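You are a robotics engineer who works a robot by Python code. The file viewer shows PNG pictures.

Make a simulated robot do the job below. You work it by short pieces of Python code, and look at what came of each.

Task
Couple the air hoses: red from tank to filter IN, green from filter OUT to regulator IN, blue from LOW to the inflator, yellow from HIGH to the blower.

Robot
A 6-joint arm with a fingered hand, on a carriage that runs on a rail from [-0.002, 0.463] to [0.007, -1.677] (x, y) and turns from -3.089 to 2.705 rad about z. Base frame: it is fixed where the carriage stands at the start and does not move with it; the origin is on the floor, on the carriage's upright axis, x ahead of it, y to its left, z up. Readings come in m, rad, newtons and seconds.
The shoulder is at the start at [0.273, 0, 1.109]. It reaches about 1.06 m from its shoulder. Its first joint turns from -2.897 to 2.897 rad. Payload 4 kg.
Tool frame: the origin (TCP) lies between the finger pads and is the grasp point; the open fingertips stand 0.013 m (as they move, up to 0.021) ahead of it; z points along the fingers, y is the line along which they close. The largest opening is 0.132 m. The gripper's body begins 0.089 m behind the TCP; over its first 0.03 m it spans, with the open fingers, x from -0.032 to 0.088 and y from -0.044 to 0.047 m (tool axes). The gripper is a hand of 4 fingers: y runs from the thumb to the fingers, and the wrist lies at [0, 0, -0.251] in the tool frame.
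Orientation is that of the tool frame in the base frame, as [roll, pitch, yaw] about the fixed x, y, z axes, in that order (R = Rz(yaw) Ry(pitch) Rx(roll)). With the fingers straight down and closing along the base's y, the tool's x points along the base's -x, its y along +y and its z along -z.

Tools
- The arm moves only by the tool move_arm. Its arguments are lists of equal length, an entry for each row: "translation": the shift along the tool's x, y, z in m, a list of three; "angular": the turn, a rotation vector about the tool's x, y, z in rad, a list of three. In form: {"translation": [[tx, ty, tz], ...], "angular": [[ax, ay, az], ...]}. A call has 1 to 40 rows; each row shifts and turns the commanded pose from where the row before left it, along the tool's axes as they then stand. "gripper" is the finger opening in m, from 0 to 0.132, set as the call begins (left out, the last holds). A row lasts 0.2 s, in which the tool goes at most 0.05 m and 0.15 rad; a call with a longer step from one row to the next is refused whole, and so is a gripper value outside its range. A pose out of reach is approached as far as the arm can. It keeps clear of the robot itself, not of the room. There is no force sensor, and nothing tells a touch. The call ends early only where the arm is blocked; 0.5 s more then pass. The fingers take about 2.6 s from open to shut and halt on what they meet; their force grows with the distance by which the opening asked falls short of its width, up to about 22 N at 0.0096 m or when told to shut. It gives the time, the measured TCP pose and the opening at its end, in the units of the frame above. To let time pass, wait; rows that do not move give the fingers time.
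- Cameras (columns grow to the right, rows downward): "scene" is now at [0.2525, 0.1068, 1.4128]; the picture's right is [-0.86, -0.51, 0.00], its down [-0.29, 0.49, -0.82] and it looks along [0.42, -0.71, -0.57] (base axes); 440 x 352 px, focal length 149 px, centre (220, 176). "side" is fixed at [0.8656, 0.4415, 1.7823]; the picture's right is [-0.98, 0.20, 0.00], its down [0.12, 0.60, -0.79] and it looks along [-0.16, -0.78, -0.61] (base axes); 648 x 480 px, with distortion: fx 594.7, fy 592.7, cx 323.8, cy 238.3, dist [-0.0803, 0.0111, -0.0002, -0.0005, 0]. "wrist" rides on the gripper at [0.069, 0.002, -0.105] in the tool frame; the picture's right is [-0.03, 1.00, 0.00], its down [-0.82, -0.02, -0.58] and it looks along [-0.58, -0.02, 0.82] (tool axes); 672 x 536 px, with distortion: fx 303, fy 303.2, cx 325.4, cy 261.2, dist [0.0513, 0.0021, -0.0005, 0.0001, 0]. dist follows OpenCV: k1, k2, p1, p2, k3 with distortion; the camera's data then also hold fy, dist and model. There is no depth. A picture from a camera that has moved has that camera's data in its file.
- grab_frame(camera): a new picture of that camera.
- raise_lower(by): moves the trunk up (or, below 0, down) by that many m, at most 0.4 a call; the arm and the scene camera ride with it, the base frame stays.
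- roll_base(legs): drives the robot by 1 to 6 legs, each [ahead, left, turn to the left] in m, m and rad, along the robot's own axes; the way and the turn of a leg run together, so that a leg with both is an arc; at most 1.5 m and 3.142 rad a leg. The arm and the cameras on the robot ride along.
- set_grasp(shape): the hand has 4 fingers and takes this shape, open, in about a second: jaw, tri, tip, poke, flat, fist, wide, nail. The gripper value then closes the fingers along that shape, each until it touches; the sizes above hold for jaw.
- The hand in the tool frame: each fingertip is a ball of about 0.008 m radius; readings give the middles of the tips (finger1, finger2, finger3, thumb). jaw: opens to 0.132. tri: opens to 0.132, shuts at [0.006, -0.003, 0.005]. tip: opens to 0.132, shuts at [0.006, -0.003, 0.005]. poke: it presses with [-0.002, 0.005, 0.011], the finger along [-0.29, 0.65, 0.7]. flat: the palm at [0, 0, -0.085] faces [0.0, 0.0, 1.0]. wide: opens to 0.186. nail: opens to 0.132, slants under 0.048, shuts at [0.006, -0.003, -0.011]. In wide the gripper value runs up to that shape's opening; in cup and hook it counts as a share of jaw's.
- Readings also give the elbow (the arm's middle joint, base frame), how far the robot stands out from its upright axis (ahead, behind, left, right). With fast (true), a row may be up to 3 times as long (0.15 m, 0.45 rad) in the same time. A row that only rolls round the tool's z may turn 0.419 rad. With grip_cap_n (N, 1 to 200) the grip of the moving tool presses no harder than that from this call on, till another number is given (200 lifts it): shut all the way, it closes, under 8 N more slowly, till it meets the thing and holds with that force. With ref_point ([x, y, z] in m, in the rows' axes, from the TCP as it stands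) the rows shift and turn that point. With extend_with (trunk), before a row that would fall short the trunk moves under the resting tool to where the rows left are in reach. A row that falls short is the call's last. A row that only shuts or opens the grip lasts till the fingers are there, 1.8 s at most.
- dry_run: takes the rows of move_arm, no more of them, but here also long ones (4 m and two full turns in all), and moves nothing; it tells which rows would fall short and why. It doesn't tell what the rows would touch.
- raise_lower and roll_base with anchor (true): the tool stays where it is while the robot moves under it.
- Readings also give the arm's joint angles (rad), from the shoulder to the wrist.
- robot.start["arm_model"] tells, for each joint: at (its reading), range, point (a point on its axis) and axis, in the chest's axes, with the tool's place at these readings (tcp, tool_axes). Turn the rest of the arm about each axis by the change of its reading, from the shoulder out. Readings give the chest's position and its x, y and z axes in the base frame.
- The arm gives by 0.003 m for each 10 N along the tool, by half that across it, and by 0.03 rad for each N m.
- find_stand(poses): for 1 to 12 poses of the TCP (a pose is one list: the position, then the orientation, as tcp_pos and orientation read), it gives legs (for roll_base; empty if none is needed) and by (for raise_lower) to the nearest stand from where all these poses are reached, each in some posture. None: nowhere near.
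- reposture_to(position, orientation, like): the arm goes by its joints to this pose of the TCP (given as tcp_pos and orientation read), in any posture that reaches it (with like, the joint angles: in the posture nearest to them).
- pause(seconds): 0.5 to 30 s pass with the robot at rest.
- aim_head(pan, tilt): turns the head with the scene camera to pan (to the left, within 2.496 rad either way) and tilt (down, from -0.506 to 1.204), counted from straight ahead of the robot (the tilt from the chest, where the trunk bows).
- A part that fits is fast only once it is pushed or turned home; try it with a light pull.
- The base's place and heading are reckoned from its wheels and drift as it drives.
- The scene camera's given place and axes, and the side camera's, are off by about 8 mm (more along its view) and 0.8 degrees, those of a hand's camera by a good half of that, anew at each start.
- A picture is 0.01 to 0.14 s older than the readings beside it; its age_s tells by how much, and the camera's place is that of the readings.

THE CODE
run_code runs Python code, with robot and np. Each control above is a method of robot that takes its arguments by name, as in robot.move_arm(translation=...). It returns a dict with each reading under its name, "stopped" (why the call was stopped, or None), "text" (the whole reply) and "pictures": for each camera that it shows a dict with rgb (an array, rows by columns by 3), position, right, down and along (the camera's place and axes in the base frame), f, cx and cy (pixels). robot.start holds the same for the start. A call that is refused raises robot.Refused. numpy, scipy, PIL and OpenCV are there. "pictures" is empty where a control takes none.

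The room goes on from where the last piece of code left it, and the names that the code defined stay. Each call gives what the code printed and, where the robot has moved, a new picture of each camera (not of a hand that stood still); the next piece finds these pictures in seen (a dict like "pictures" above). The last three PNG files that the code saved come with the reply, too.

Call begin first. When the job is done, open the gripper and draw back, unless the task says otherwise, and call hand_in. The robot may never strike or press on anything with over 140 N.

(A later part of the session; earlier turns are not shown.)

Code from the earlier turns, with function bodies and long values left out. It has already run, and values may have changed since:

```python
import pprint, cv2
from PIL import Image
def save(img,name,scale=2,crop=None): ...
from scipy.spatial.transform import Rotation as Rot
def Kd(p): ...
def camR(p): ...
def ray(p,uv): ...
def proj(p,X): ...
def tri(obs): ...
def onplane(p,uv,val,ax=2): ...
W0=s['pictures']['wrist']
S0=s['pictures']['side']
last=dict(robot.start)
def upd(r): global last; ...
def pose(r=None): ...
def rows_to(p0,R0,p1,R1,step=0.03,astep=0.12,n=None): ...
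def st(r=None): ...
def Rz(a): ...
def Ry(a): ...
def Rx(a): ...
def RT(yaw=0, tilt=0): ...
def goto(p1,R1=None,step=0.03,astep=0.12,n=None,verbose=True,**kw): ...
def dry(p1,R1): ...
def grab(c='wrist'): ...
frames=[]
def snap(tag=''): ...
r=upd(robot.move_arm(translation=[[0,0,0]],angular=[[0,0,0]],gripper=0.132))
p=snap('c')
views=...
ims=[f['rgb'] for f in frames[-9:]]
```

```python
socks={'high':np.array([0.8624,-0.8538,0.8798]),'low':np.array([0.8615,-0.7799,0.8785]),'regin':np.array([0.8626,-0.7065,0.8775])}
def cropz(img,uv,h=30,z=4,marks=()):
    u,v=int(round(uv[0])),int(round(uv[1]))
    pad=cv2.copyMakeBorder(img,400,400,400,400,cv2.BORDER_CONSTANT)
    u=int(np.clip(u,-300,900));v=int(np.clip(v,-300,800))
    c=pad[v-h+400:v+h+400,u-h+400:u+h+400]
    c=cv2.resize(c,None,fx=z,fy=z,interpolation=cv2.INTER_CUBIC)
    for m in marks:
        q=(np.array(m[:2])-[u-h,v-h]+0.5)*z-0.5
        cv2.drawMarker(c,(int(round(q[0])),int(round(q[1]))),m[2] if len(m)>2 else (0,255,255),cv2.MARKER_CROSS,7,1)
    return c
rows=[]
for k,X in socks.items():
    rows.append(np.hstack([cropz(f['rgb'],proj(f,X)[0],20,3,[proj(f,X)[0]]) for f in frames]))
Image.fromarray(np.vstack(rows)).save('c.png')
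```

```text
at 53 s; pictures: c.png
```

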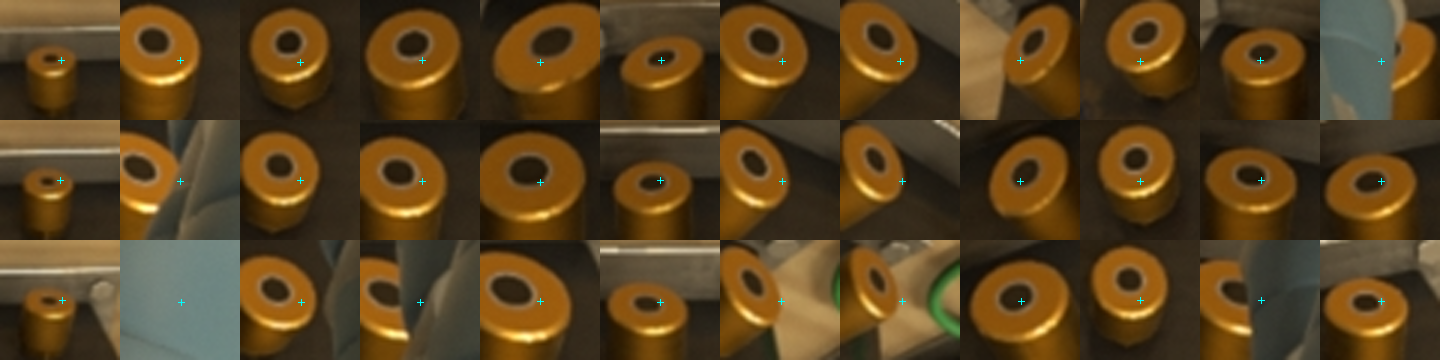

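```python
from scipy import ndimage as ndi
from scipy.optimize import least_squares
def findhole(img,uv,h=22,z=4):
    u,v=int(round(uv[0])),int(round(uv[1]))
    c=cropz(img,uv,h,z).astype(float); R=c[...,0]
    best=None
    m=R<95
    lab,n=ndi.label(m)
    for i in range(1,n+1):
        mm=lab==i
        if mm[0].any() or mm[-1].any() or mm[:,0].any() or mm[:,-1].any(): continue
        a=mm.sum()/z/z
        if a<5: continue
        ring=ndi.binary_dilation(mm,iterations=3*z)&~ndi.binary_dilation(mm,iterations=2*z)
        col=np.median(c[ring],axis=0)
        if col[0]-col[2]<70: continue
        yy,xx=ndi.center_of_mass(mm)
        q=np.array([(xx+0.5)/z-0.5+u-h,(yy+0.5)/z-0.5+v-h])
        d=np.linalg.norm(q-uv)
        if best is None or d<best[0]: best=(d,q,a)
    return None if best is None else best[1]
obs=[]
for j,(k,X) in enumerate(socks.items()):
    for i,f in enumerate(frames):
        q=findhole(f['rgb'],proj(f,X)[0]+[-4,-4])
        if q is not None: obs.append((i,j,q))
print(len(obs))
def corr(p,x):
    q=dict(p); Rc=camR(p); q['position']=p['position']+Rc@x[:3]; R2=Rc@Rot.from_rotvec(x[3:6]).as_matrix()
    q['right'],q['down'],q['along']=R2.T; return q
def res(x):
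    cs=[corr(f,x) for f in frames]
    r=[proj(cs[i],x[6+3*j:9+3*j])[0]-q for i,j,q in obs]
    return np.concatenate([np.ravel(r),x[:3]/0.004*0.4,x[3:6]/0.008*0.4])
x0=np.concatenate([np.zeros(6)]+list(socks.values()))
sol=least_squares(res,x0,loss='soft_l1',x_scale=0.001); print(sol.x[:6]); print(sol.x[6:].reshape(-1,3))
rr=res(sol.x)[:-6].reshape(-1,2); print(np.sqrt((rr**2).mean()))
for o,r_ in zip(obs,rr): print(o[0],o[1],r_.round(2),end='; ')
C=np.linalg.inv(sol.jac.T@sol.jac)*0.4**2; print('\n',np.sqrt(np.diag(C)))
for f in frames:
    p,R=f['tcp']; print(R.T@(f['position']-p), Rot.from_matrix(R.T@camR(f)).as_rotvec())
```

```text
32
[-0.0025 -0.0009 -0.0024 -0.0054  0.0058 -0.0058]
[[ 0.8707 -0.8588  0.8695]
 [ 0.8704 -0.7838  0.8695]
 [ 0.8702 -0.7085  0.8693]]
0.4946599361637484
0 0 [0.17 0.51]; 1 0 [-0.06  0.19]; 2 0 [ 0.52 -0.81]; 3 0 [ 0.79 -0.5 ]; 4 0 [-0.35  1.11]; 5 0 [ 0.1  -0.49]; 6 0 [ 0.03 -1.05]; 7 0 [-0.41 -0.04]; 8 0 [-0.3  -0.11]; 9 0 [-0.29  1.11]; 10 0 [0.37 0.22]; 0 1 [0.03 0.54]; 1 1 [-0.27  0.16]; 2 1 [ 0.31 -0.84]; 3 1 [ 0.52 -0.58]; 4 1 [-0.14  1.03]; 5 1 [-0.02 -0.45]; 6 1 [ 0.05 -0.64]; 7 1 [-0.16  0.16]; 8 1 [-0.34 -0.12]; 9 1 [0.04 1.  ]; 10 1 [0.07 0.4 ]; 11 1 [-0.07 -0.26]; 0 2 [0.12 0.62]; 2 2 [ 0.06 -0.93]; 4 2 [0.03 0.98]; 5 2 [-0.15 -0.64]; 6 2 [-0.08 -0.47]; 7 2 [-0.11  0.25]; 8 2 [-0.24 -0.28]; 9 2 [0.36 0.93]; 11 2 [-0.02 -0.18]; 
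 [0.0005 0.0006 0.0005 0.0016 0.0013 0.0015 0.0003 0.0003 0.0006 0.0003
 0.0003 0.0006 0.0004 0.0004 0.0006]
[ 0.0705  0.0028 -0.1054] [-0.4751 -0.4898  1.5411]
[ 0.0691  0.002  -0.1046] [-0.4754 -0.4884  1.5429]
[ 0.0686  0.0014 -0.1054] [-0.4779 -0.4891  1.5404]
[ 0.0686  0.0021 -0.1057] [-0.4779 -0.4883  1.542 ]
[ 0.0695  0.0023 -0.1039] [-0.4778 -0.4911  1.5396]
[ 0.0691  0.0021 -0.1056] [-0.4771 -0.4904  1.5416]
[ 0.0687  0.0022 -0.1045] [-0.479  -0.488   1.5373]
[ 0.0692  0.003  -0.1046] [-0.477  -0.4893  1.5413]
[ 0.0687  0.0027 -0.1034] [-0.4782 -0.4917  1.5426]
[ 0.0699  0.0041 -0.1045] [-0.4791 -0.4906  1.5404]
[ 0.0707  0.0028 -0.1046] [-0.4779 -0.4913  1.54  ]
[ 0.0692  0.0014 -0.1046] [-0.4776 -0.4892  1.5382]
at 53 s; pictures: none, as the robot has not moved
```

```python
tc=np.mean([f['tcp'][1].T@(f['position']-f['tcp'][0]) for f in frames],axis=0)
Rc0=Rot.from_matrix([f['tcp'][1].T@camR(f) for f in frames]).mean().as_matrix()
print(tc)
def blend(f,w):
    p,R=f['tcp']; q=dict(f); q['position']=(1-w)*f['position']+w*(p+R@tc)
    Ra=camR(f);Rb=R@Rc0; R2=Ra@Rot.from_rotvec(w*Rot.from_matrix(Ra.T@Rb).as_rotvec()).as_matrix()
    q['right'],q['down'],q['along']=R2.T; return q
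for w in [0,0.5,1]:
    fs=[blend(f,w) for f in frames]
    def res(x):
        cs=[corr(f,x) for f in fs]
        r=[proj(cs[i],x[6+3*j:9+3*j])[0]-q for i,j,q in obs]
        return np.concatenate([np.ravel(r),x[:3]/0.004*0.4,x[3:6]/0.008*0.4])
    so=least_squares(res,x0,x_scale=0.001); rr=res(so.x)[:-6]
    print(w,np.sqrt((rr**2).mean()),so.x[:6],so.x[6:])
print(np.array(frames[-1]['tcp'][0]))
```

```text
[ 0.0693  0.0024 -0.1047]
0 0.49245966911685507 [-0.0024 -0.0009 -0.0024 -0.0051  0.0058 -0.0066] [ 0.8708 -0.8587  0.8695  0.8703 -0.7837  0.8695  0.8701 -0.7084  0.8692]
0.5 0.4234520871448289 [-0.0025  0.0001 -0.002  -0.0047  0.0065 -0.0075] [ 0.8712 -0.8584  0.8702  0.8707 -0.7836  0.8702  0.8705 -0.7084  0.8699]
1 0.6033241148617617 [-0.0026  0.0011 -0.0017 -0.0042  0.0071 -0.0084] [ 0.8715 -0.8581  0.871   0.871  -0.7834  0.8709  0.8708 -0.7085  0.8706]
[ 0.7578 -0.7582  0.9609]
at 53 s; pictures: none, as the robot has not moved
```

```python
fs=[blend(f,0.5) for f in frames]
so=least_squares(res,x0,x_scale=0.001); HE=so.x[:6].copy()
SK={k:so.x[6+3*j:9+3*j].copy() for j,k in enumerate(socks)}
def cal(f): 
    q=corr(blend(f,0.5),HE); return q
def snap(tag=''):
    r=robot.grab_frame(camera='wrist'); p=r['pictures']['wrist']; p['tag']=tag; p['tcp']=pose(); frames.append(p); return cal(p)
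def gridimg(img,crop,z,name=None,step=10,marks=()):
    x0_,y0_,x1_,y1_=crop
    c=cv2.resize(np.ascontiguousarray(img[y0_:y1_,x0_:x1_]),None,fx=z,fy=z,interpolation=cv2.INTER_CUBIC)
    for u in range((x0_//step+1)*step,x1_,step):
        X=int((u-x0_+0.5)*z); cv2.line(c,(X,0),(X,6),(255,255,255),1)
        if u%(2*step)==0: cv2.putText(c,str(u),(X-12,18),0,0.4,(255,255,255),1)
    for v in range((y0_//step+1)*step,y1_,step):
        Y=int((v-y0_+0.5)*z); cv2.line(c,(0,Y),(6,Y),(255,255,255),1)
        if v%(2*step)==0: cv2.putText(c,str(v),(8,Y+4),0,0.4,(255,255,255),1)
    for m in marks:
        q=(np.array(m[:2])-[x0_,y0_]+0.5)*z-0.5
        cv2.drawMarker(c,(int(round(q[0])),int(round(q[1]))),m[2] if len(m)>2 else (0,255,255),cv2.MARKER_CROSS,9,1)
    if name: Image.fromarray(c).save(name)
    return c
fb,fc=cal(frames[1]),cal(frames[2])
h=lambda a:(np.array(a)+0.5)/2-0.5
for k,(a,b) in {'tip':((599,352),(373,302)),'boot':((427,359),(188,297)),'tip2':((607,463),(425,398))}.items():
    print(k,*tri([(fb,h(a)),(fc,h(b))]))
gridimg(fb['rgb'],(190,150,320,255),8,'c.png');
```

```text
tip [ 0.7173 -0.9148  0.8363] [0.0003 0.0003]
boot [ 0.721  -0.9728  0.83  ] [0.0006 0.0006]
tip2 [ 0.7618 -0.9152  0.8302] [0.0001 0.0001]
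at 53 s; pictures: c.png
```

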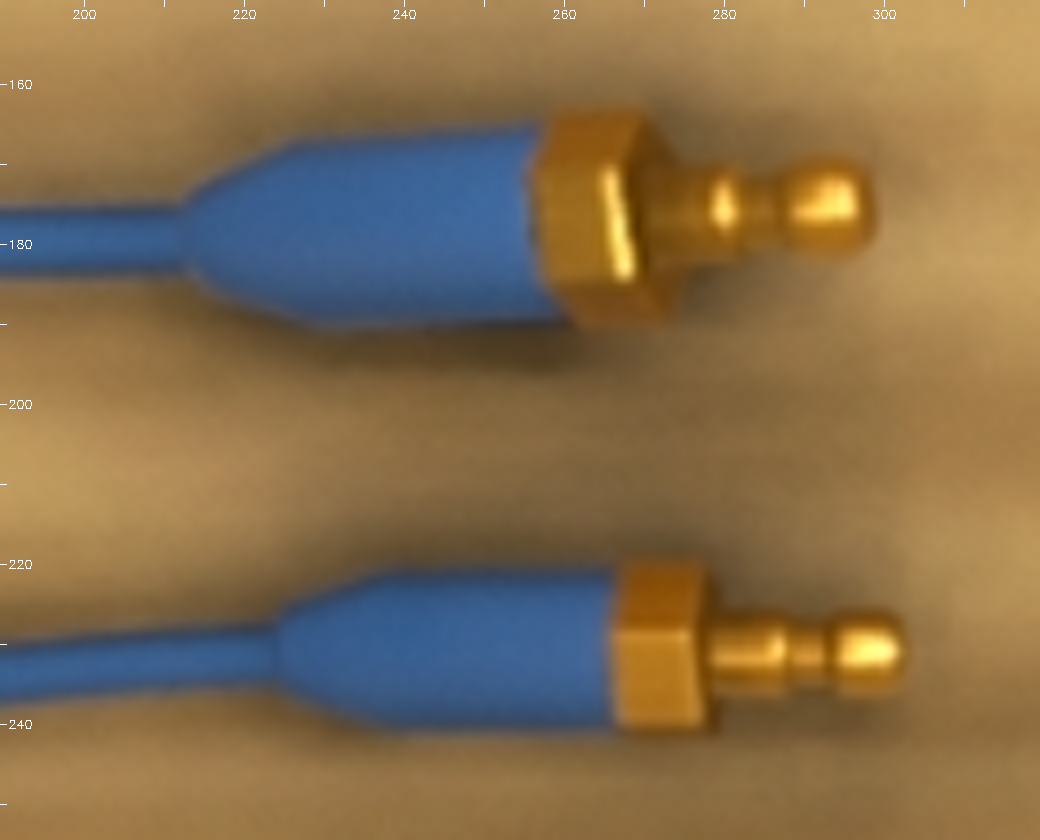

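```python
V={}
for k,(p_,R_) in {'f1':([0.75,-0.58,0.94],RT()),'f2':([0.76,-0.48,0.91],RT()),'f3':([0.70,-0.40,0.97],RT()),'f4':([0.72,-0.28,0.92],RT())}.items():
    goto(p_,R_); V[k]=snap(k)
for i,k in enumerate(['f1','f2','f3']): save(V[k]['rgb'],'w%d.png'%i,1.5)
```

```text
err [-0.0015 -0.0017  0.0001] [-0.0026 -0.004  -0.0016]
t 54.7 p [0.7485, -0.5817, 0.9401] o [-3.139, 0.004, 3.14] gap 0.1319 q [-0.033, 0.449, 0.0, 2.07, -0.003, 0.618, -1.534] base [0.0003, -0.597, 0.0]
err [0.     0.0001 0.0006] [ 0.0056  0.007  -0.0016]
t 55.9 p [0.76, -0.4799, 0.9106] o [3.136, -0.007, 3.14] gap 0.1319 q [-0.236, 0.548, 0.0, 1.995, 0.01, 0.602, -1.344] base [0.0003, -0.597, 0.0]
err [ 0.0005 -0.0017 -0.0004] [-0.0036 -0.007   0.0056]
t 57.2 p [0.7005, -0.4017, 0.9696] o [-3.138, 0.007, -3.136] gap 0.1319 q [-0.435, 0.387, 0.0, 2.07, -0.009, 0.681, -1.134] base [0.0003, -0.597, 0.0]
err [0.0012 0.0046 0.0006] [0.0006 0.007  0.0046]
t 58.6 p [0.7212, -0.2754, 0.9206] o [3.141, -0.007, -3.137] gap 0.1319 q [-0.62, 0.613, 0.0, 1.827, 0.007, 0.705, -0.96] base [0.0003, -0.597, 0.0]
at 59 s; pictures: scene, wrist, side, w0.png, w1.png, w2.png
```

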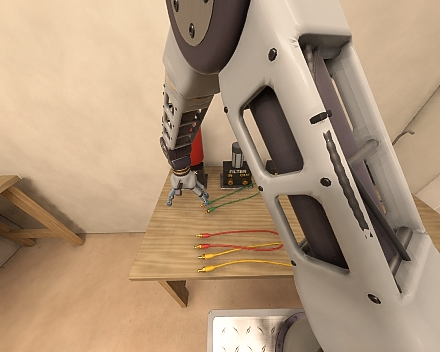

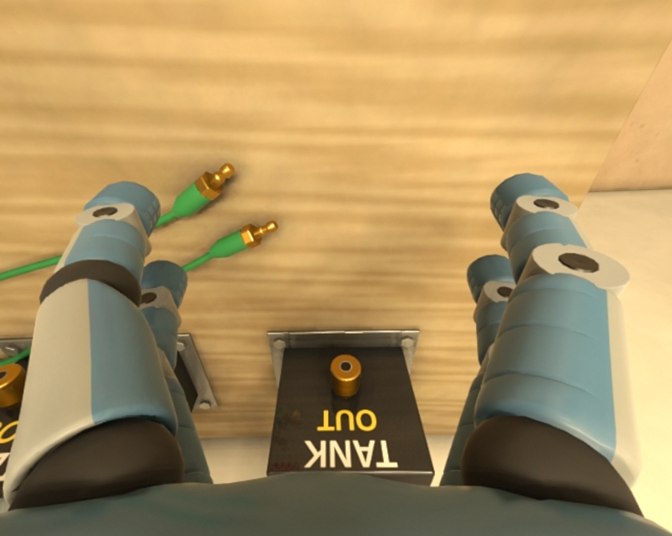

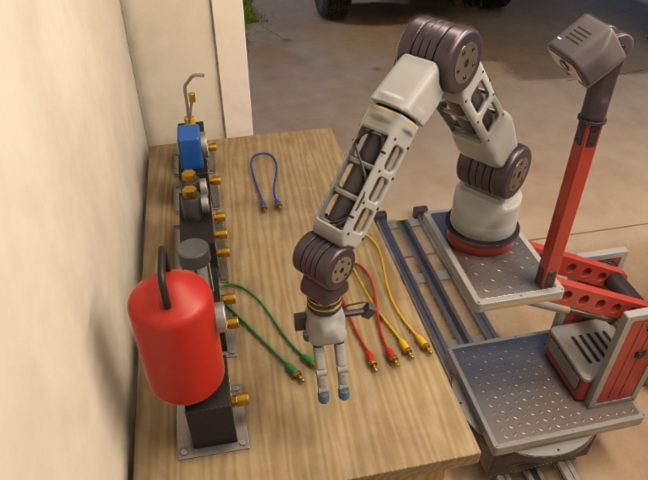

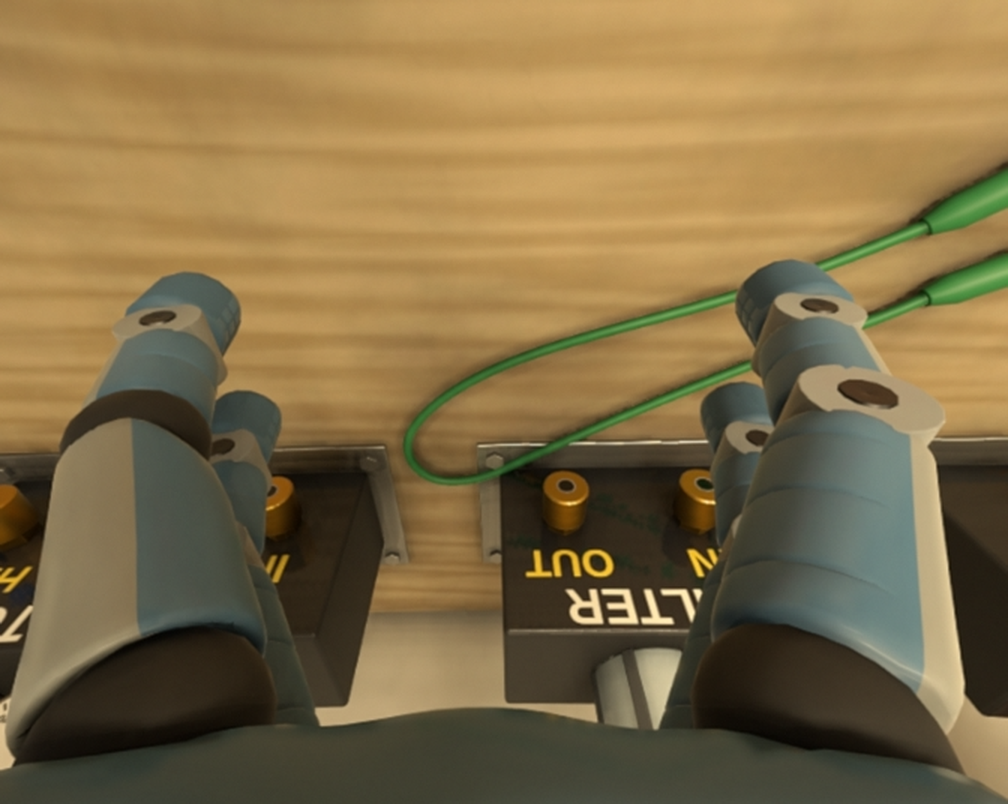

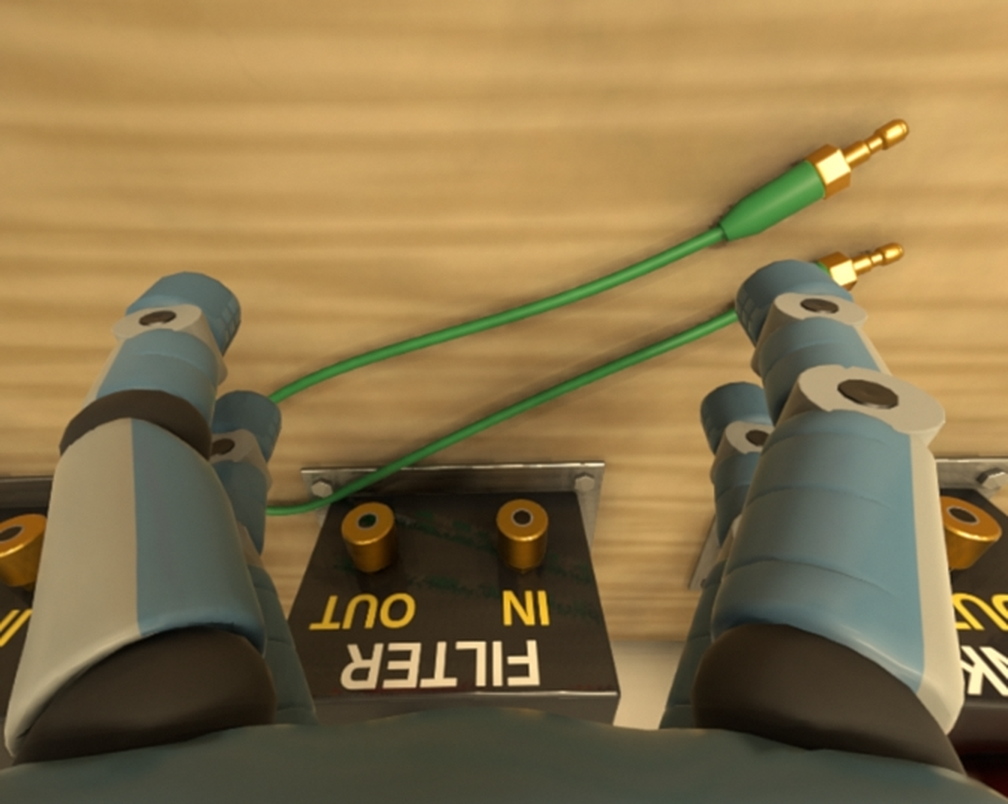

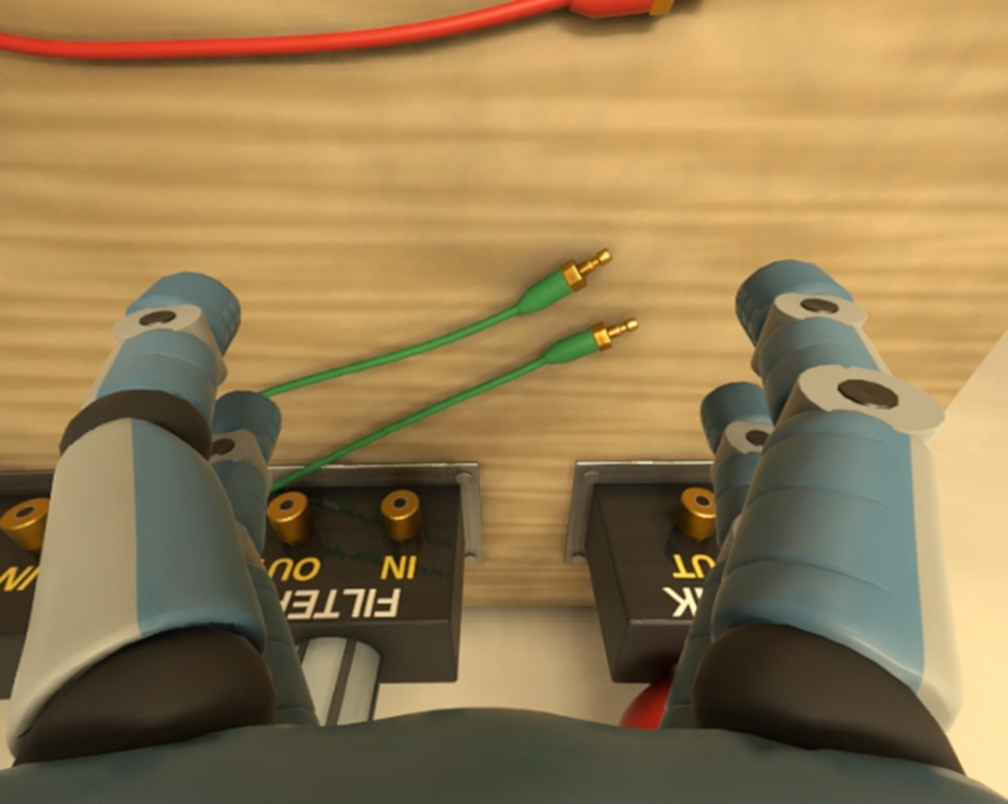

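```python
def locsock(X,fr):
    ob=[]
    for f in fr:
        uv=proj(f,X)[0]
        if not(10<uv[0]<660 and 10<uv[1]<470): continue
        q=findhole(f['rgb'],uv)
        if q is not None and np.linalg.norm(q-uv)<14: ob.append((f,q))
    return tri(ob)
allf=[cal(f) for f in frames]
for k,X in {'filtout':[0.870,-0.546,0.870],'filtin':[0.870,-0.470,0.870],'tank':[0.870,-0.270,0.87]}.items():
    SK[k],e=locsock(X,list(V.values())); print(k,SK[k],e)
h15=lambda a:(np.array(a)+0.5)/1.5-0.5
print('gB tip',*tri([(V['f2'],h15((907,125))),(V['f3'],h15((611,253))),(V['f4'],(231,166))]))
print('gB boot',*tri([(V['f2'],h15((723,233))),(V['f3'],h15((519,309))),(V['f1'],h15((926,228)))]))
print('gA tip',*tri([(V['f2'],h15((903,249))),(V['f3'],h15((638,323))),(V['f4'],(276,224))]))
print('gA boot',*tri([(V['f3'],h15((547,359))),(V['f1'],h15((925,298))),(V['f4'],(211,252))]))
print('plate corner',*tri([(V['f2'],h15((605,462))),(V['f3'],h15((479,461))),(V['f4'],(190,332))]))
# tank gauge
sc=seen['scene']
gridimg(S0['rgb'],(110,230,290,470),4,'c.png')
gridimg(W0['rgb'],(390,330,510,500),5,'d.png');
```

```text
filtout [ 0.8715 -0.5419  0.8683] [0.0005 0.0003 0.0005]
filtin [ 0.8719 -0.4656  0.8677] [0.0002 0.0002]
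tank [ 0.8695 -0.262   0.8689] [0.0003 0.0003]
gB tip [ 0.713  -0.3373  0.8325] [0.0007 0.0005 0.0004]
gB boot [ 0.7469 -0.3856  0.828 ] [0.0003 0.0007 0.0007]
gA tip [ 0.7564 -0.3138  0.8294] [0.0007 0.0007 0.0004]
gA boot [ 0.7817 -0.367   0.8275] [0.001  0.001  0.0001]
plate corner [ 0.8815 -0.4125  0.8192] [0.0003 0.0003 0.0001]
at 59 s; pictures: c.png, d.png
```

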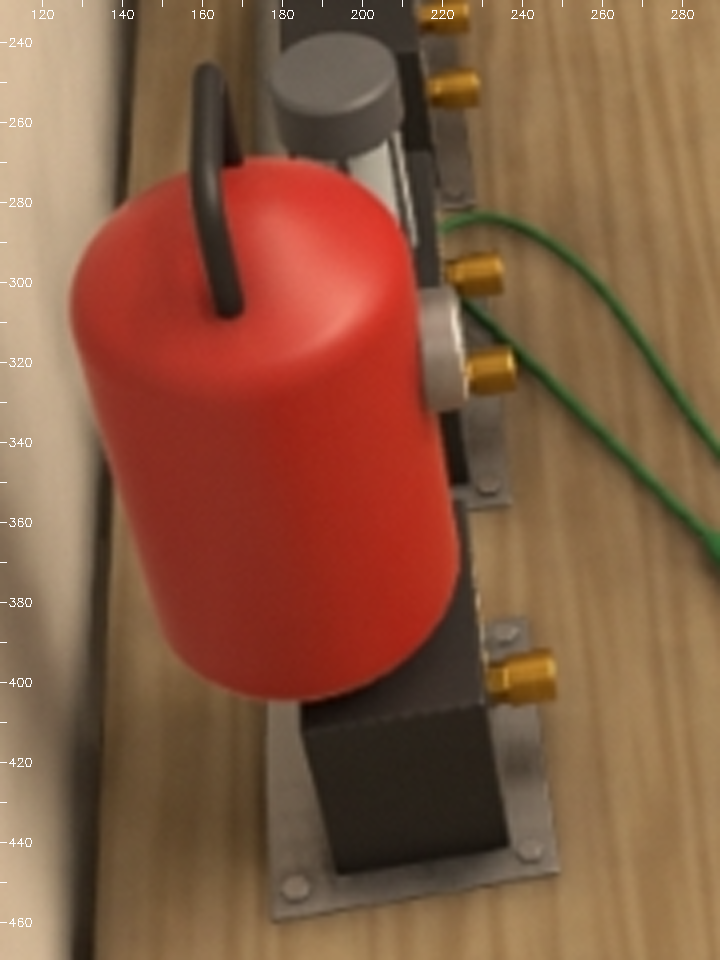

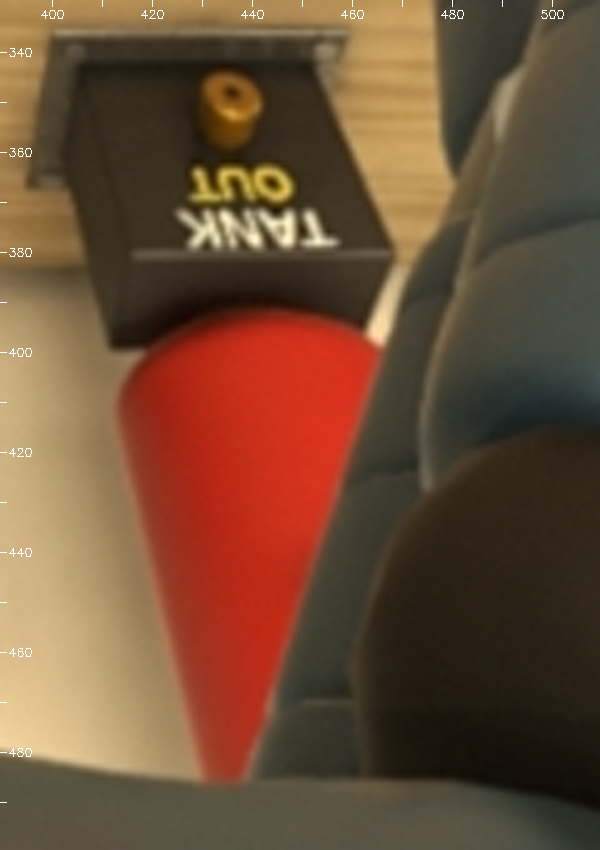

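```python
print('gauge',onplane(S0,(225,316),-0.265,1),'tanktop',onplane(S0,(162,246),-0.30,1), 'sock',onplane(S0,(248.5,398),-0.265,1))
ZT=0.820
def ortho(f,xr,yr,z=0.823,ppm=2000,grid=0.05,name=None,marks=()):
    # picture: up = +x, left = +y
    ys=np.arange(yr[1],yr[0],-1/ppm); xs=np.arange(xr[1],xr[0],-1/ppm)
    Y,X=np.meshgrid(ys,xs); P=np.stack([X,Y,np.full_like(X,z)],-1).reshape(-1,3)
    Xc=(P-f['position'])@camR(f); K,d=Kd(f)
    a=Xc[:,0]/Xc[:,2];b=Xc[:,1]/Xc[:,2];r2=a*a+b*b;k=1+d[0]*r2+d[1]*r2*r2
    u=(a*k+2*d[2]*a*b+d[3]*(r2+2*a*a))*K[0,0]+K[0,2]; v=(b*k+d[2]*(r2+2*b*b)+2*d[3]*a*b)*K[1,1]+K[1,2]
    bad=(Xc[:,2]<0.01)|(r2>3.5); u[bad]=-10
    im=cv2.remap(f['rgb'],u.reshape(X.shape).astype(np.float32),v.reshape(X.shape).astype(np.float32),cv2.INTER_CUBIC)
    if grid:
        for x in np.arange(np.ceil(xr[0]/grid)*grid,xr[1],grid):
            r_=int(round((xr[1]-x)*ppm)); cv2.putText(im,'%.2f'%x,(2,r_-2),0,0.4,(255,255,255),1)
            for y in np.arange(np.ceil(yr[0]/grid)*grid,yr[1],grid):
                cv2.drawMarker(im,(int(round((yr[1]-y)*ppm)),r_),(255,255,255),cv2.MARKER_CROSS,5,1)
        for y in np.arange(np.ceil(yr[0]/grid)*grid,yr[1],grid):
            cv2.putText(im,'%.2f'%y,(int(round((yr[1]-y)*ppm))-18,12),0,0.4,(255,255,255),1)
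    for m in marks:
        cv2.drawMarker(im,(int(round((yr[1]-m[1])*ppm)),int(round((xr[1]-m[0])*ppm))),(0,255,255),cv2.MARKER_TILTED_CROSS,9,1)
    if name: Image.fromarray(im).save(name)
    return im
goto([0.62,-0.55,1.12],RT(0,-0.15)); f=snap()
ortho(f,(0.42,0.95),(-0.95,-0.2),ppm=1600,name='o.png');
```

```text
gauge [ 0.8842 -0.265   1.0958] tanktop [ 0.964  -0.3     1.2268] sock [ 0.8634 -0.265   0.8761]
err [-0.0054 -0.0014 -0.0018] [ 0.0045 -0.004  -0.0023]
t 61.4 p [0.6146, -0.5514, 1.1182] o [3.137, -0.146, 3.14] gap 0.1319 q [-0.117, -0.003, 0.0, 2.136, 0.023, 1.152, -1.461] base [0.0003, -0.5969, 0.0]
at 61 s; pictures: scene, wrist, side, o.png
```

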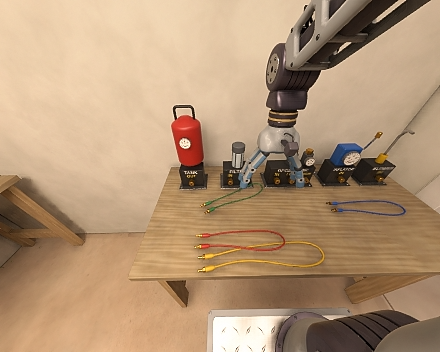

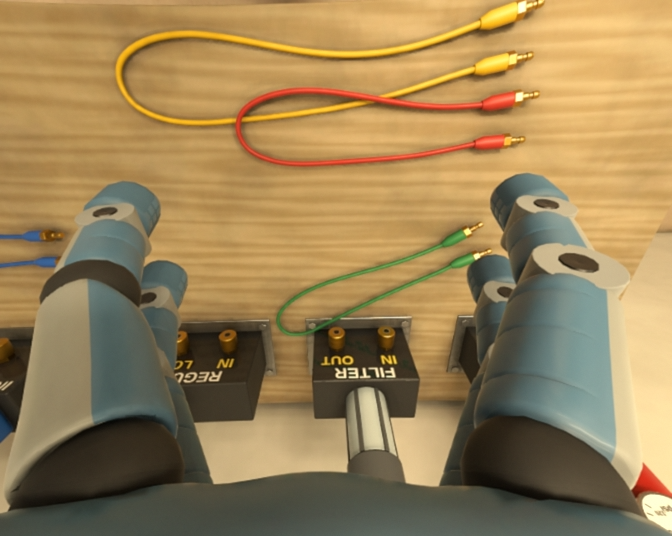

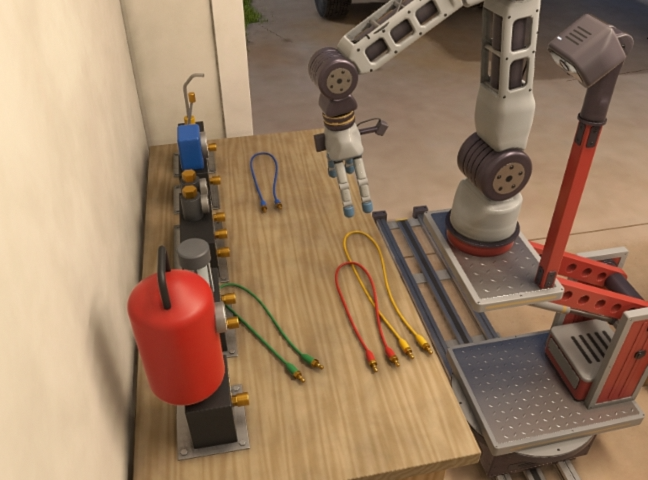

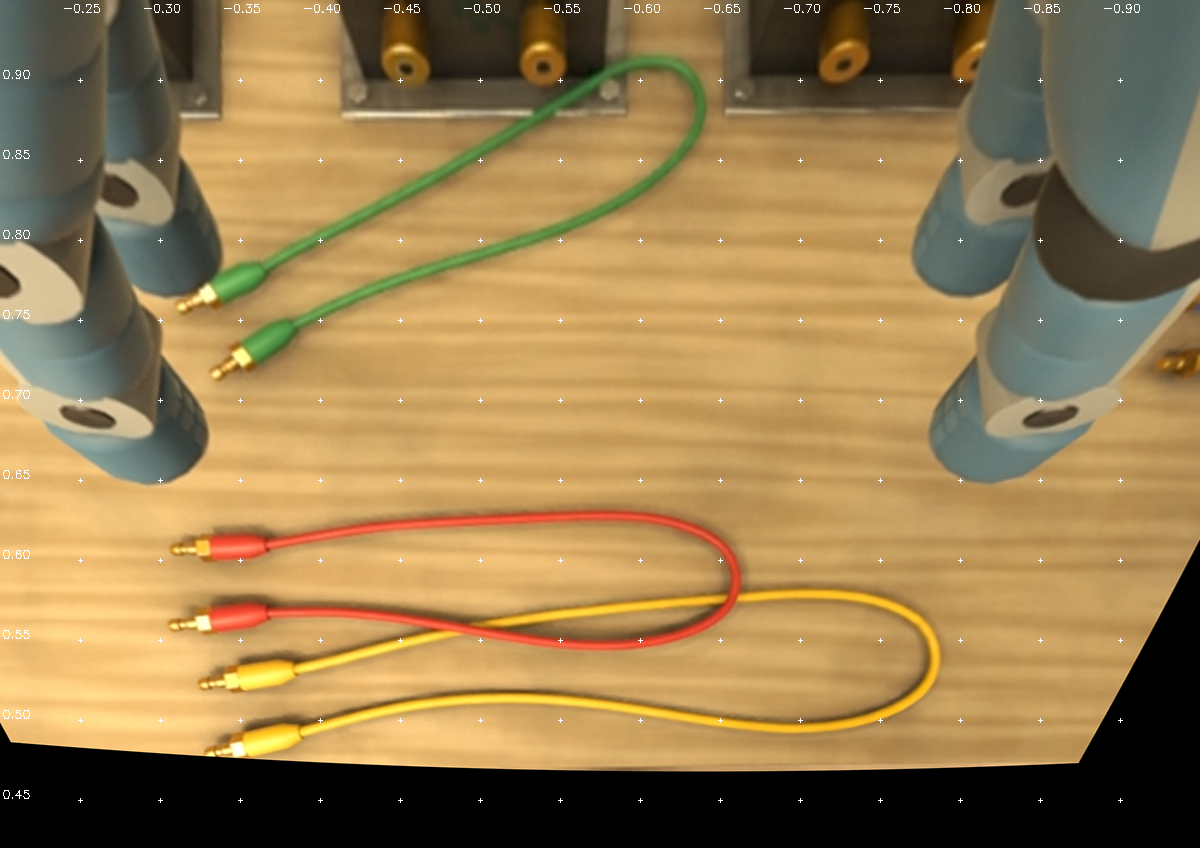

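```python
def fine(p1,R1=None,tol=0.0008,atol=0.005,it=3,verbose=True,**kw):
    p1=np.array(p1,float); R1=pose()[1] if R1 is None else R1
    r=goto(p1,R1,verbose=False,**kw)
    for i in range(it):
        p,R=pose(); e=np.linalg.norm(p-p1); a=Rot.from_matrix(R@R1.T).magnitude()
        if r.get('stopped') or e>0.012 or a>0.05: print('!! short',e,a); break
        if e<tol and a<atol: break
        r=goto(p1,R1,verbose=False)
    if verbose:
        p,R=pose(); print('err',p-p1,Rot.from_matrix(R@R1.T).as_rotvec()); st()
    return r
def grip(g,n=1,**kw):
    r=upd(robot.move_arm(translation=[[0,0,0]]*n,angular=[[0,0,0]]*n,gripper=g,**kw)); print('gap',r['finger_gap'],r['fingertips']); return r
def dirv(a): return np.array([np.cos(a),np.sin(a),0.])
D=np.pi/180
upd(robot.roll_base(legs=[[0,0.1,0]]))
goto([0.68,-0.42,1.05],RT(-120*D),astep=0.14)
yaw=125*D; tip=np.array([0.713,-0.3373,0.83])
P=tip-0.051*dirv(yaw)
fine([P[0],P[1],0.93],RT(yaw),astep=0.14); grip(0.05); fa=snap()
fine([P[0],P[1],0.87],RT(yaw)); fb=snap()
save(fb['rgb'],'w.png',2)
```

```text
err [ 0.0014 -0.0002 -0.0005] [-0.0046  0.002  -0.0002]
t 66.8 p [0.6814, -0.4202, 1.0495] o [3.141, 0.005, 1.047] gap 0.1319 q [-0.19, 0.157, 0.0, 2.142, -0.003, 0.845, 0.714] base [-0.0007, -0.4998, 0.004]
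err [0.0007 0.0014 0.001 ] [ 0.005   0.0016 -0.0031]
t 71.8 p [0.743, -0.3777, 0.931] o [-3.14, 0.005, -0.963] gap 0.1319 q [-0.246, 0.483, 0.0, 2.047, 0.005, 0.613, 2.777] base [-0.0007, -0.4998, 0.004]
gap 0.0503 [[0.0185, 0.0332, 0.0048], [-0.0174, 0.0334, 0.0052], [-0.0175, -0.0316, 0.0054], [0.0175, -0.033, 0.0048]]
err [ 0.     -0.0009 -0.0011] [ 0.0001 -0.0019 -0.0011]
t 77.1 p [0.7423, -0.38, 0.8689] o [-3.14, -0.001, -0.961] gap 0.0507 q [-0.244, 0.6, 0.0, 2.065, 0.003, 0.475, 2.773] base [-0.0007, -0.4998, 0.004]
at 77 s; pictures: scene, wrist, side, w.png
```

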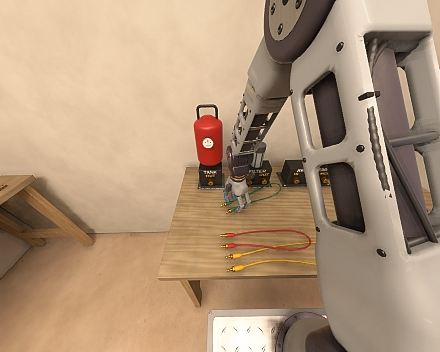

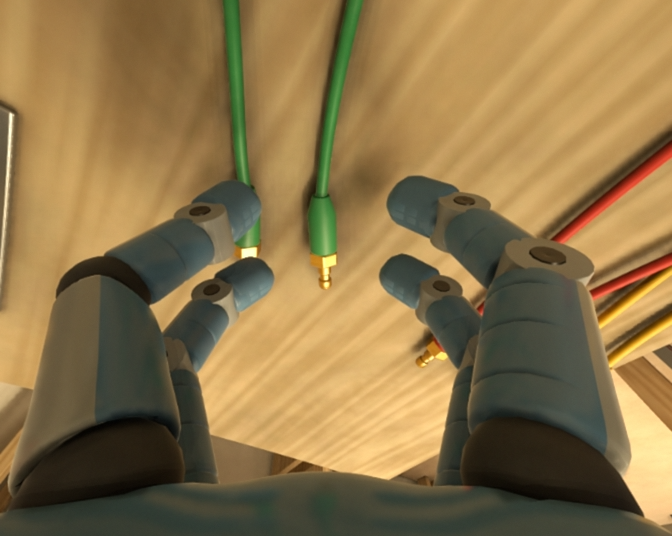

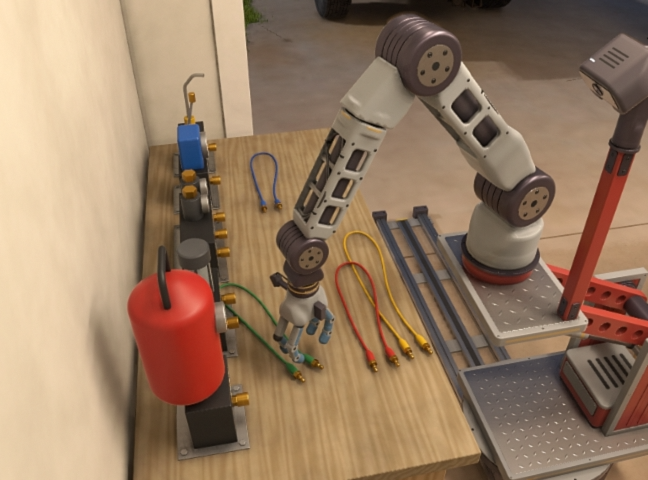

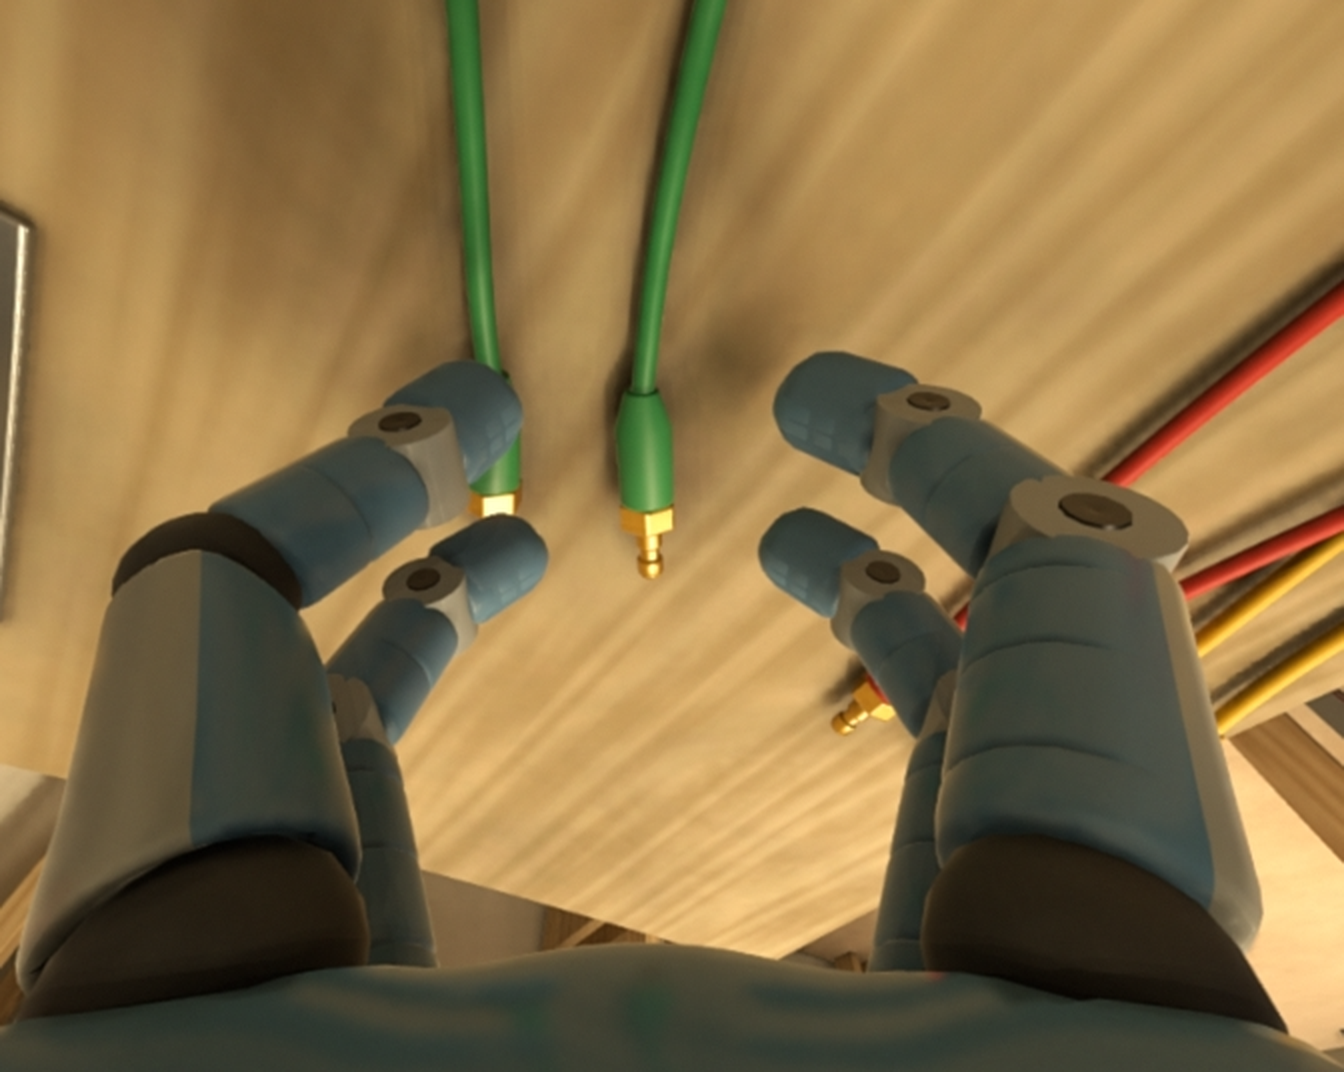

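```python
print(onplane(fb,(325,284),0.832),onplane(fb,(321.5,196),0.828), tip-0.004*dirv(yaw))
print(proj(fb,[tip+[0,0,0.002]-0.004*dirv(yaw),[0.7469,-0.3856,0.828]]))
def rel(dp,n=1,**kw):
    p,R=pose(); d=R.T@np.array(dp,float)/n
    return upd(robot.move_arm(translation=[d.tolist()]*n,angular=[[0,0,0]]*n,**kw))
grip(0.032)
fine([P[0],P[1],0.842],RT(yaw),step=0.01)
z0=pose()[0][2]
for i in range(6):
    rel([0,0,-0.002]); print(round(z0-0.002*(i+1),4),last['tcp_pos'],last['orientation'],last['finger_gap'],np.array(last['fingertips'])[:,2])
    if last['tcp_pos'][2]-(z0-0.002*(i+1))>0.0015: break
```

```text
[ 0.7161 -0.3371  0.832 ] [ 0.749  -0.3826  0.828 ] [ 0.7153 -0.3406  0.83  ]
[[329.2979 280.9808]
 [328.1113 193.6034]]
gap 0.0323 [[0.018, 0.0227, 0.0052], [-0.0182, 0.0227, 0.0051], [-0.0178, -0.024, 0.0058], [0.0179, -0.0226, 0.0056]]
err [-0.0002  0.0014  0.0007] [ 0.0039 -0.0004 -0.0021]
t 81.2 p [0.7421, -0.3777, 0.8427] o [-3.139, 0.003, -0.962] gap 0.0329 q [-0.248, 0.656, 0.0, 2.065, 0.005, 0.419, 2.775] base [-0.0007, -0.4998, 0.004]
0.8407 [0.7418, -0.3781, 0.8401] [-3.141, 0.003, -0.962] 0.0329 [0.0052 0.0051 0.0058 0.0056]
0.8387 [0.7418, -0.3793, 0.839] [-3.141, 0.003, -0.962] 0.0329 [0.0052 0.0051 0.0058 0.0056]
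0.8367 [0.7429, -0.3774, 0.8372] [-3.141, 0.003, -0.962] 0.0329 [0.0052 0.0051 0.0058 0.0056]
0.8347 [0.7415, -0.3786, 0.8356] [-3.141, 0.003, -0.962] 0.0329 [0.0052 0.0051 0.0058 0.0056]
0.8327 [0.7417, -0.3787, 0.8342] [-3.141, 0.003, -0.962] 0.033 [0.0052 0.0051 0.0058 0.0056]
at 84 s; pictures: scene, wrist, side
```

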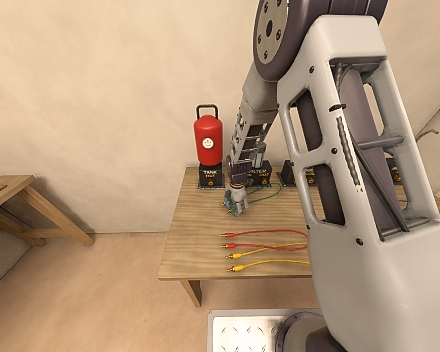

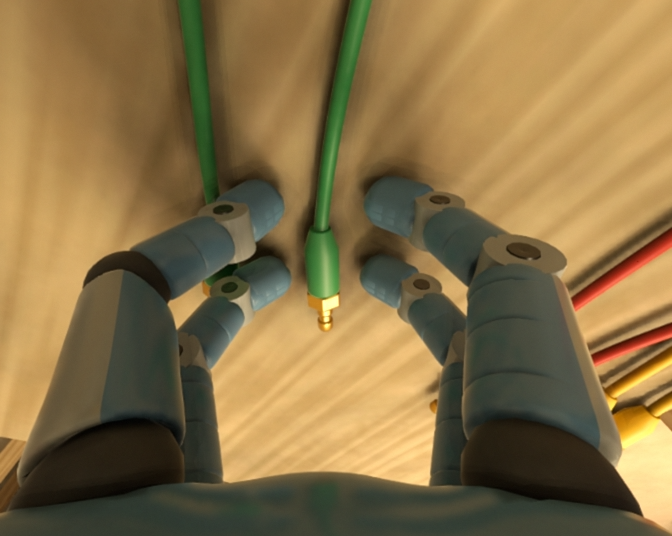

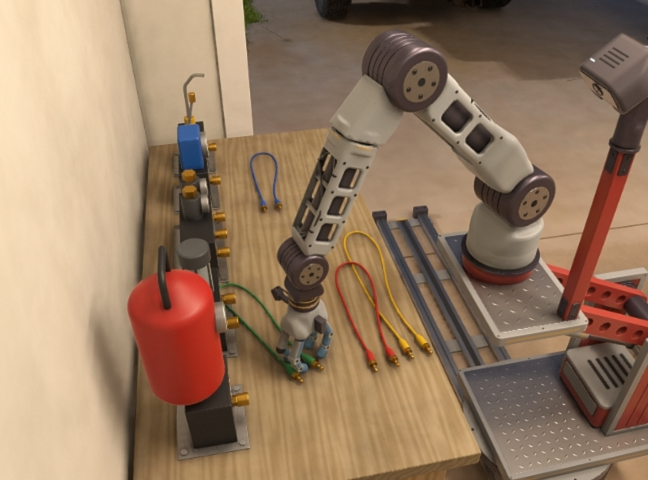

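```python
for i in range(2):
    rel([0,0,-0.0015]); print(round(0.8327-0.0015*(i+1),4),last['tcp_pos'],last['orientation'],last['finger_gap'],np.array(last['fingertips'])[:,2],last['joint angles'])
f=snap(); gridimg(f['rgb'],(200,150,460,350),4,'c.png');
```

```text
0.8312 [0.7418, -0.3787, 0.8343] [-3.141, 0.001, -0.962] 0.0325 [0.0053 0.0048 0.0058 0.0056] [-0.248, 0.675, 0.0, 2.061, 0.002, 0.405, 2.777]
0.8297 [0.7418, -0.3787, 0.8343] [3.141, 0.0, -0.961] 0.0326 [0.0053 0.0048 0.0058 0.0056] [-0.248, 0.677, 0.0, 2.058, 0.0, 0.408, 2.78]
at 85 s; pictures: scene, wrist, side, c.png
```

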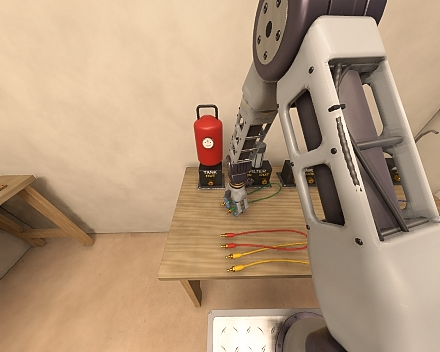

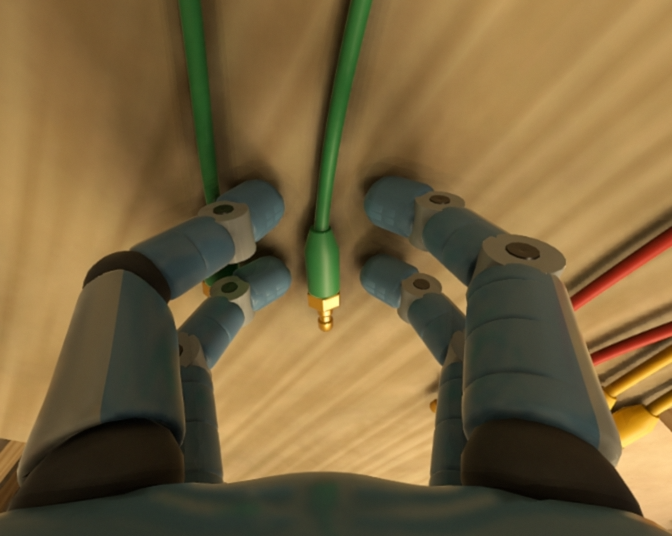

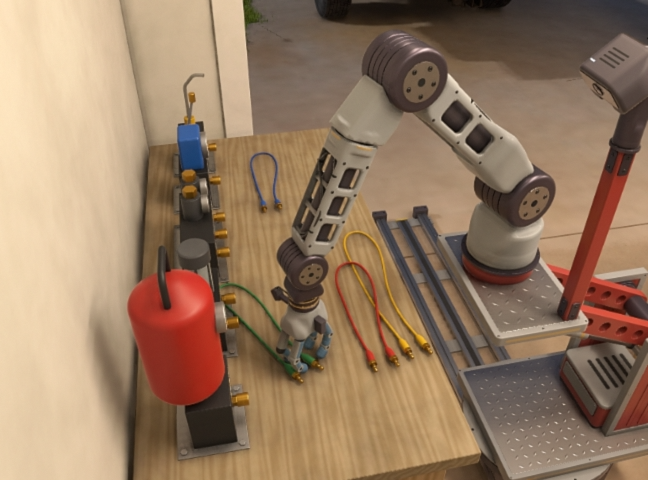

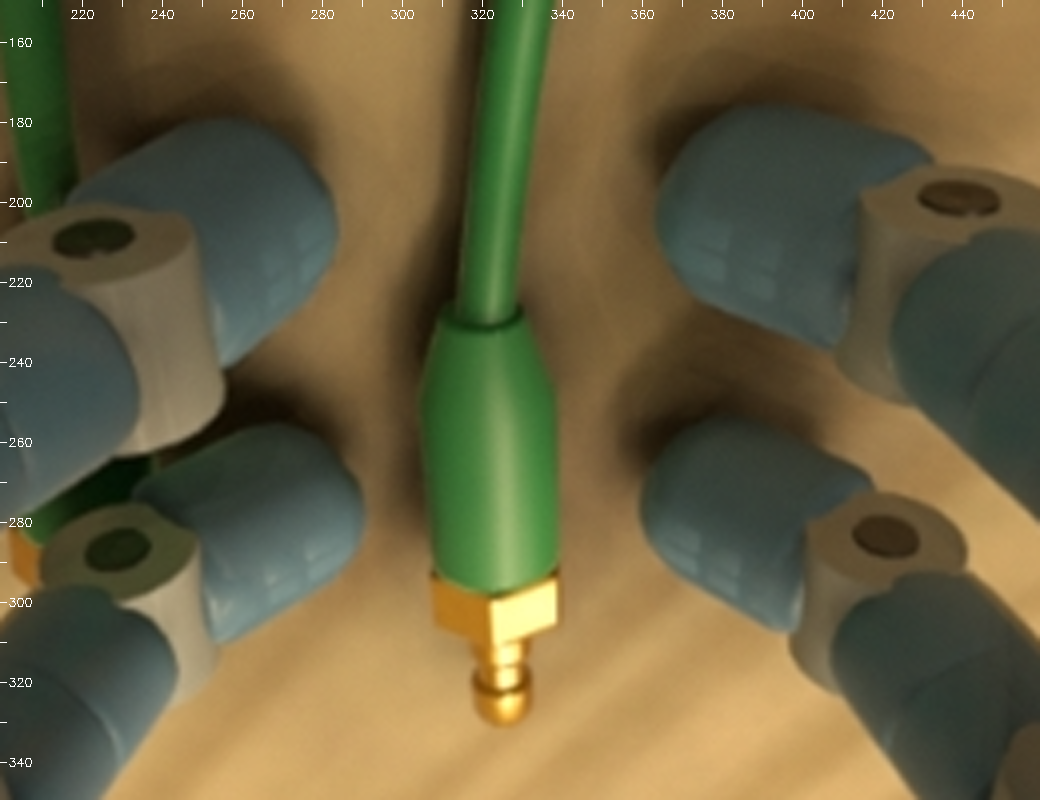

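```python
rel([0,0,0.0047]); st()
f0=snap()
grip(0.0); grip(0.0); st(); f1=snap()
rel([0,0,0.024],3); st(); print(last['fingertips']); f2=snap()
ims=[gridimg(f['rgb'],(240,150,410,350),3) for f in (f0,f1,f2)]
Image.fromarray(np.hstack(ims)).save('c.png')
```

```text
t 85.0 p [0.7426, -0.3785, 0.8344] o [-3.141, 0.002, -0.961] gap 0.0316 q [-0.248, 0.674, 0.0, 2.059, 0.003, 0.408, 2.777] base [-0.0007, -0.4998, 0.004]
gap 0.0034 [[0.0187, 0.0101, 0.0054], [-0.0171, 0.0142, 0.0069], [-0.0182, -0.0152, 0.0061], [0.0175, -0.0095, 0.0057]]
gap 0.003 [[0.0182, 0.0088, 0.0059], [-0.018, 0.0125, 0.0053], [-0.018, -0.0124, 0.0048], [0.0179, -0.0081, 0.0057]]
t 87.0 p [0.7426, -0.3786, 0.8343] o [-3.138, 0.0, -0.959] gap 0.003 q [-0.248, 0.674, 0.0, 2.061, 0.002, 0.403, 2.777] base [-0.0007, -0.4998, 0.004]
t 87.9 p [0.742, -0.3791, 0.8582] o [-3.14, 0.001, -0.959] gap 0.003 q [-0.248, 0.623, 0.0, 2.065, 0.005, 0.452, 2.775] base [-0.0007, -0.4998, 0.004]
[[0.0182, 0.0088, 0.0059], [-0.018, 0.0125, 0.0053], [-0.018, -0.0124, 0.0048], [0.0179, -0.0081, 0.0057]]
at 88 s; pictures: scene, wrist, side, c.png
```

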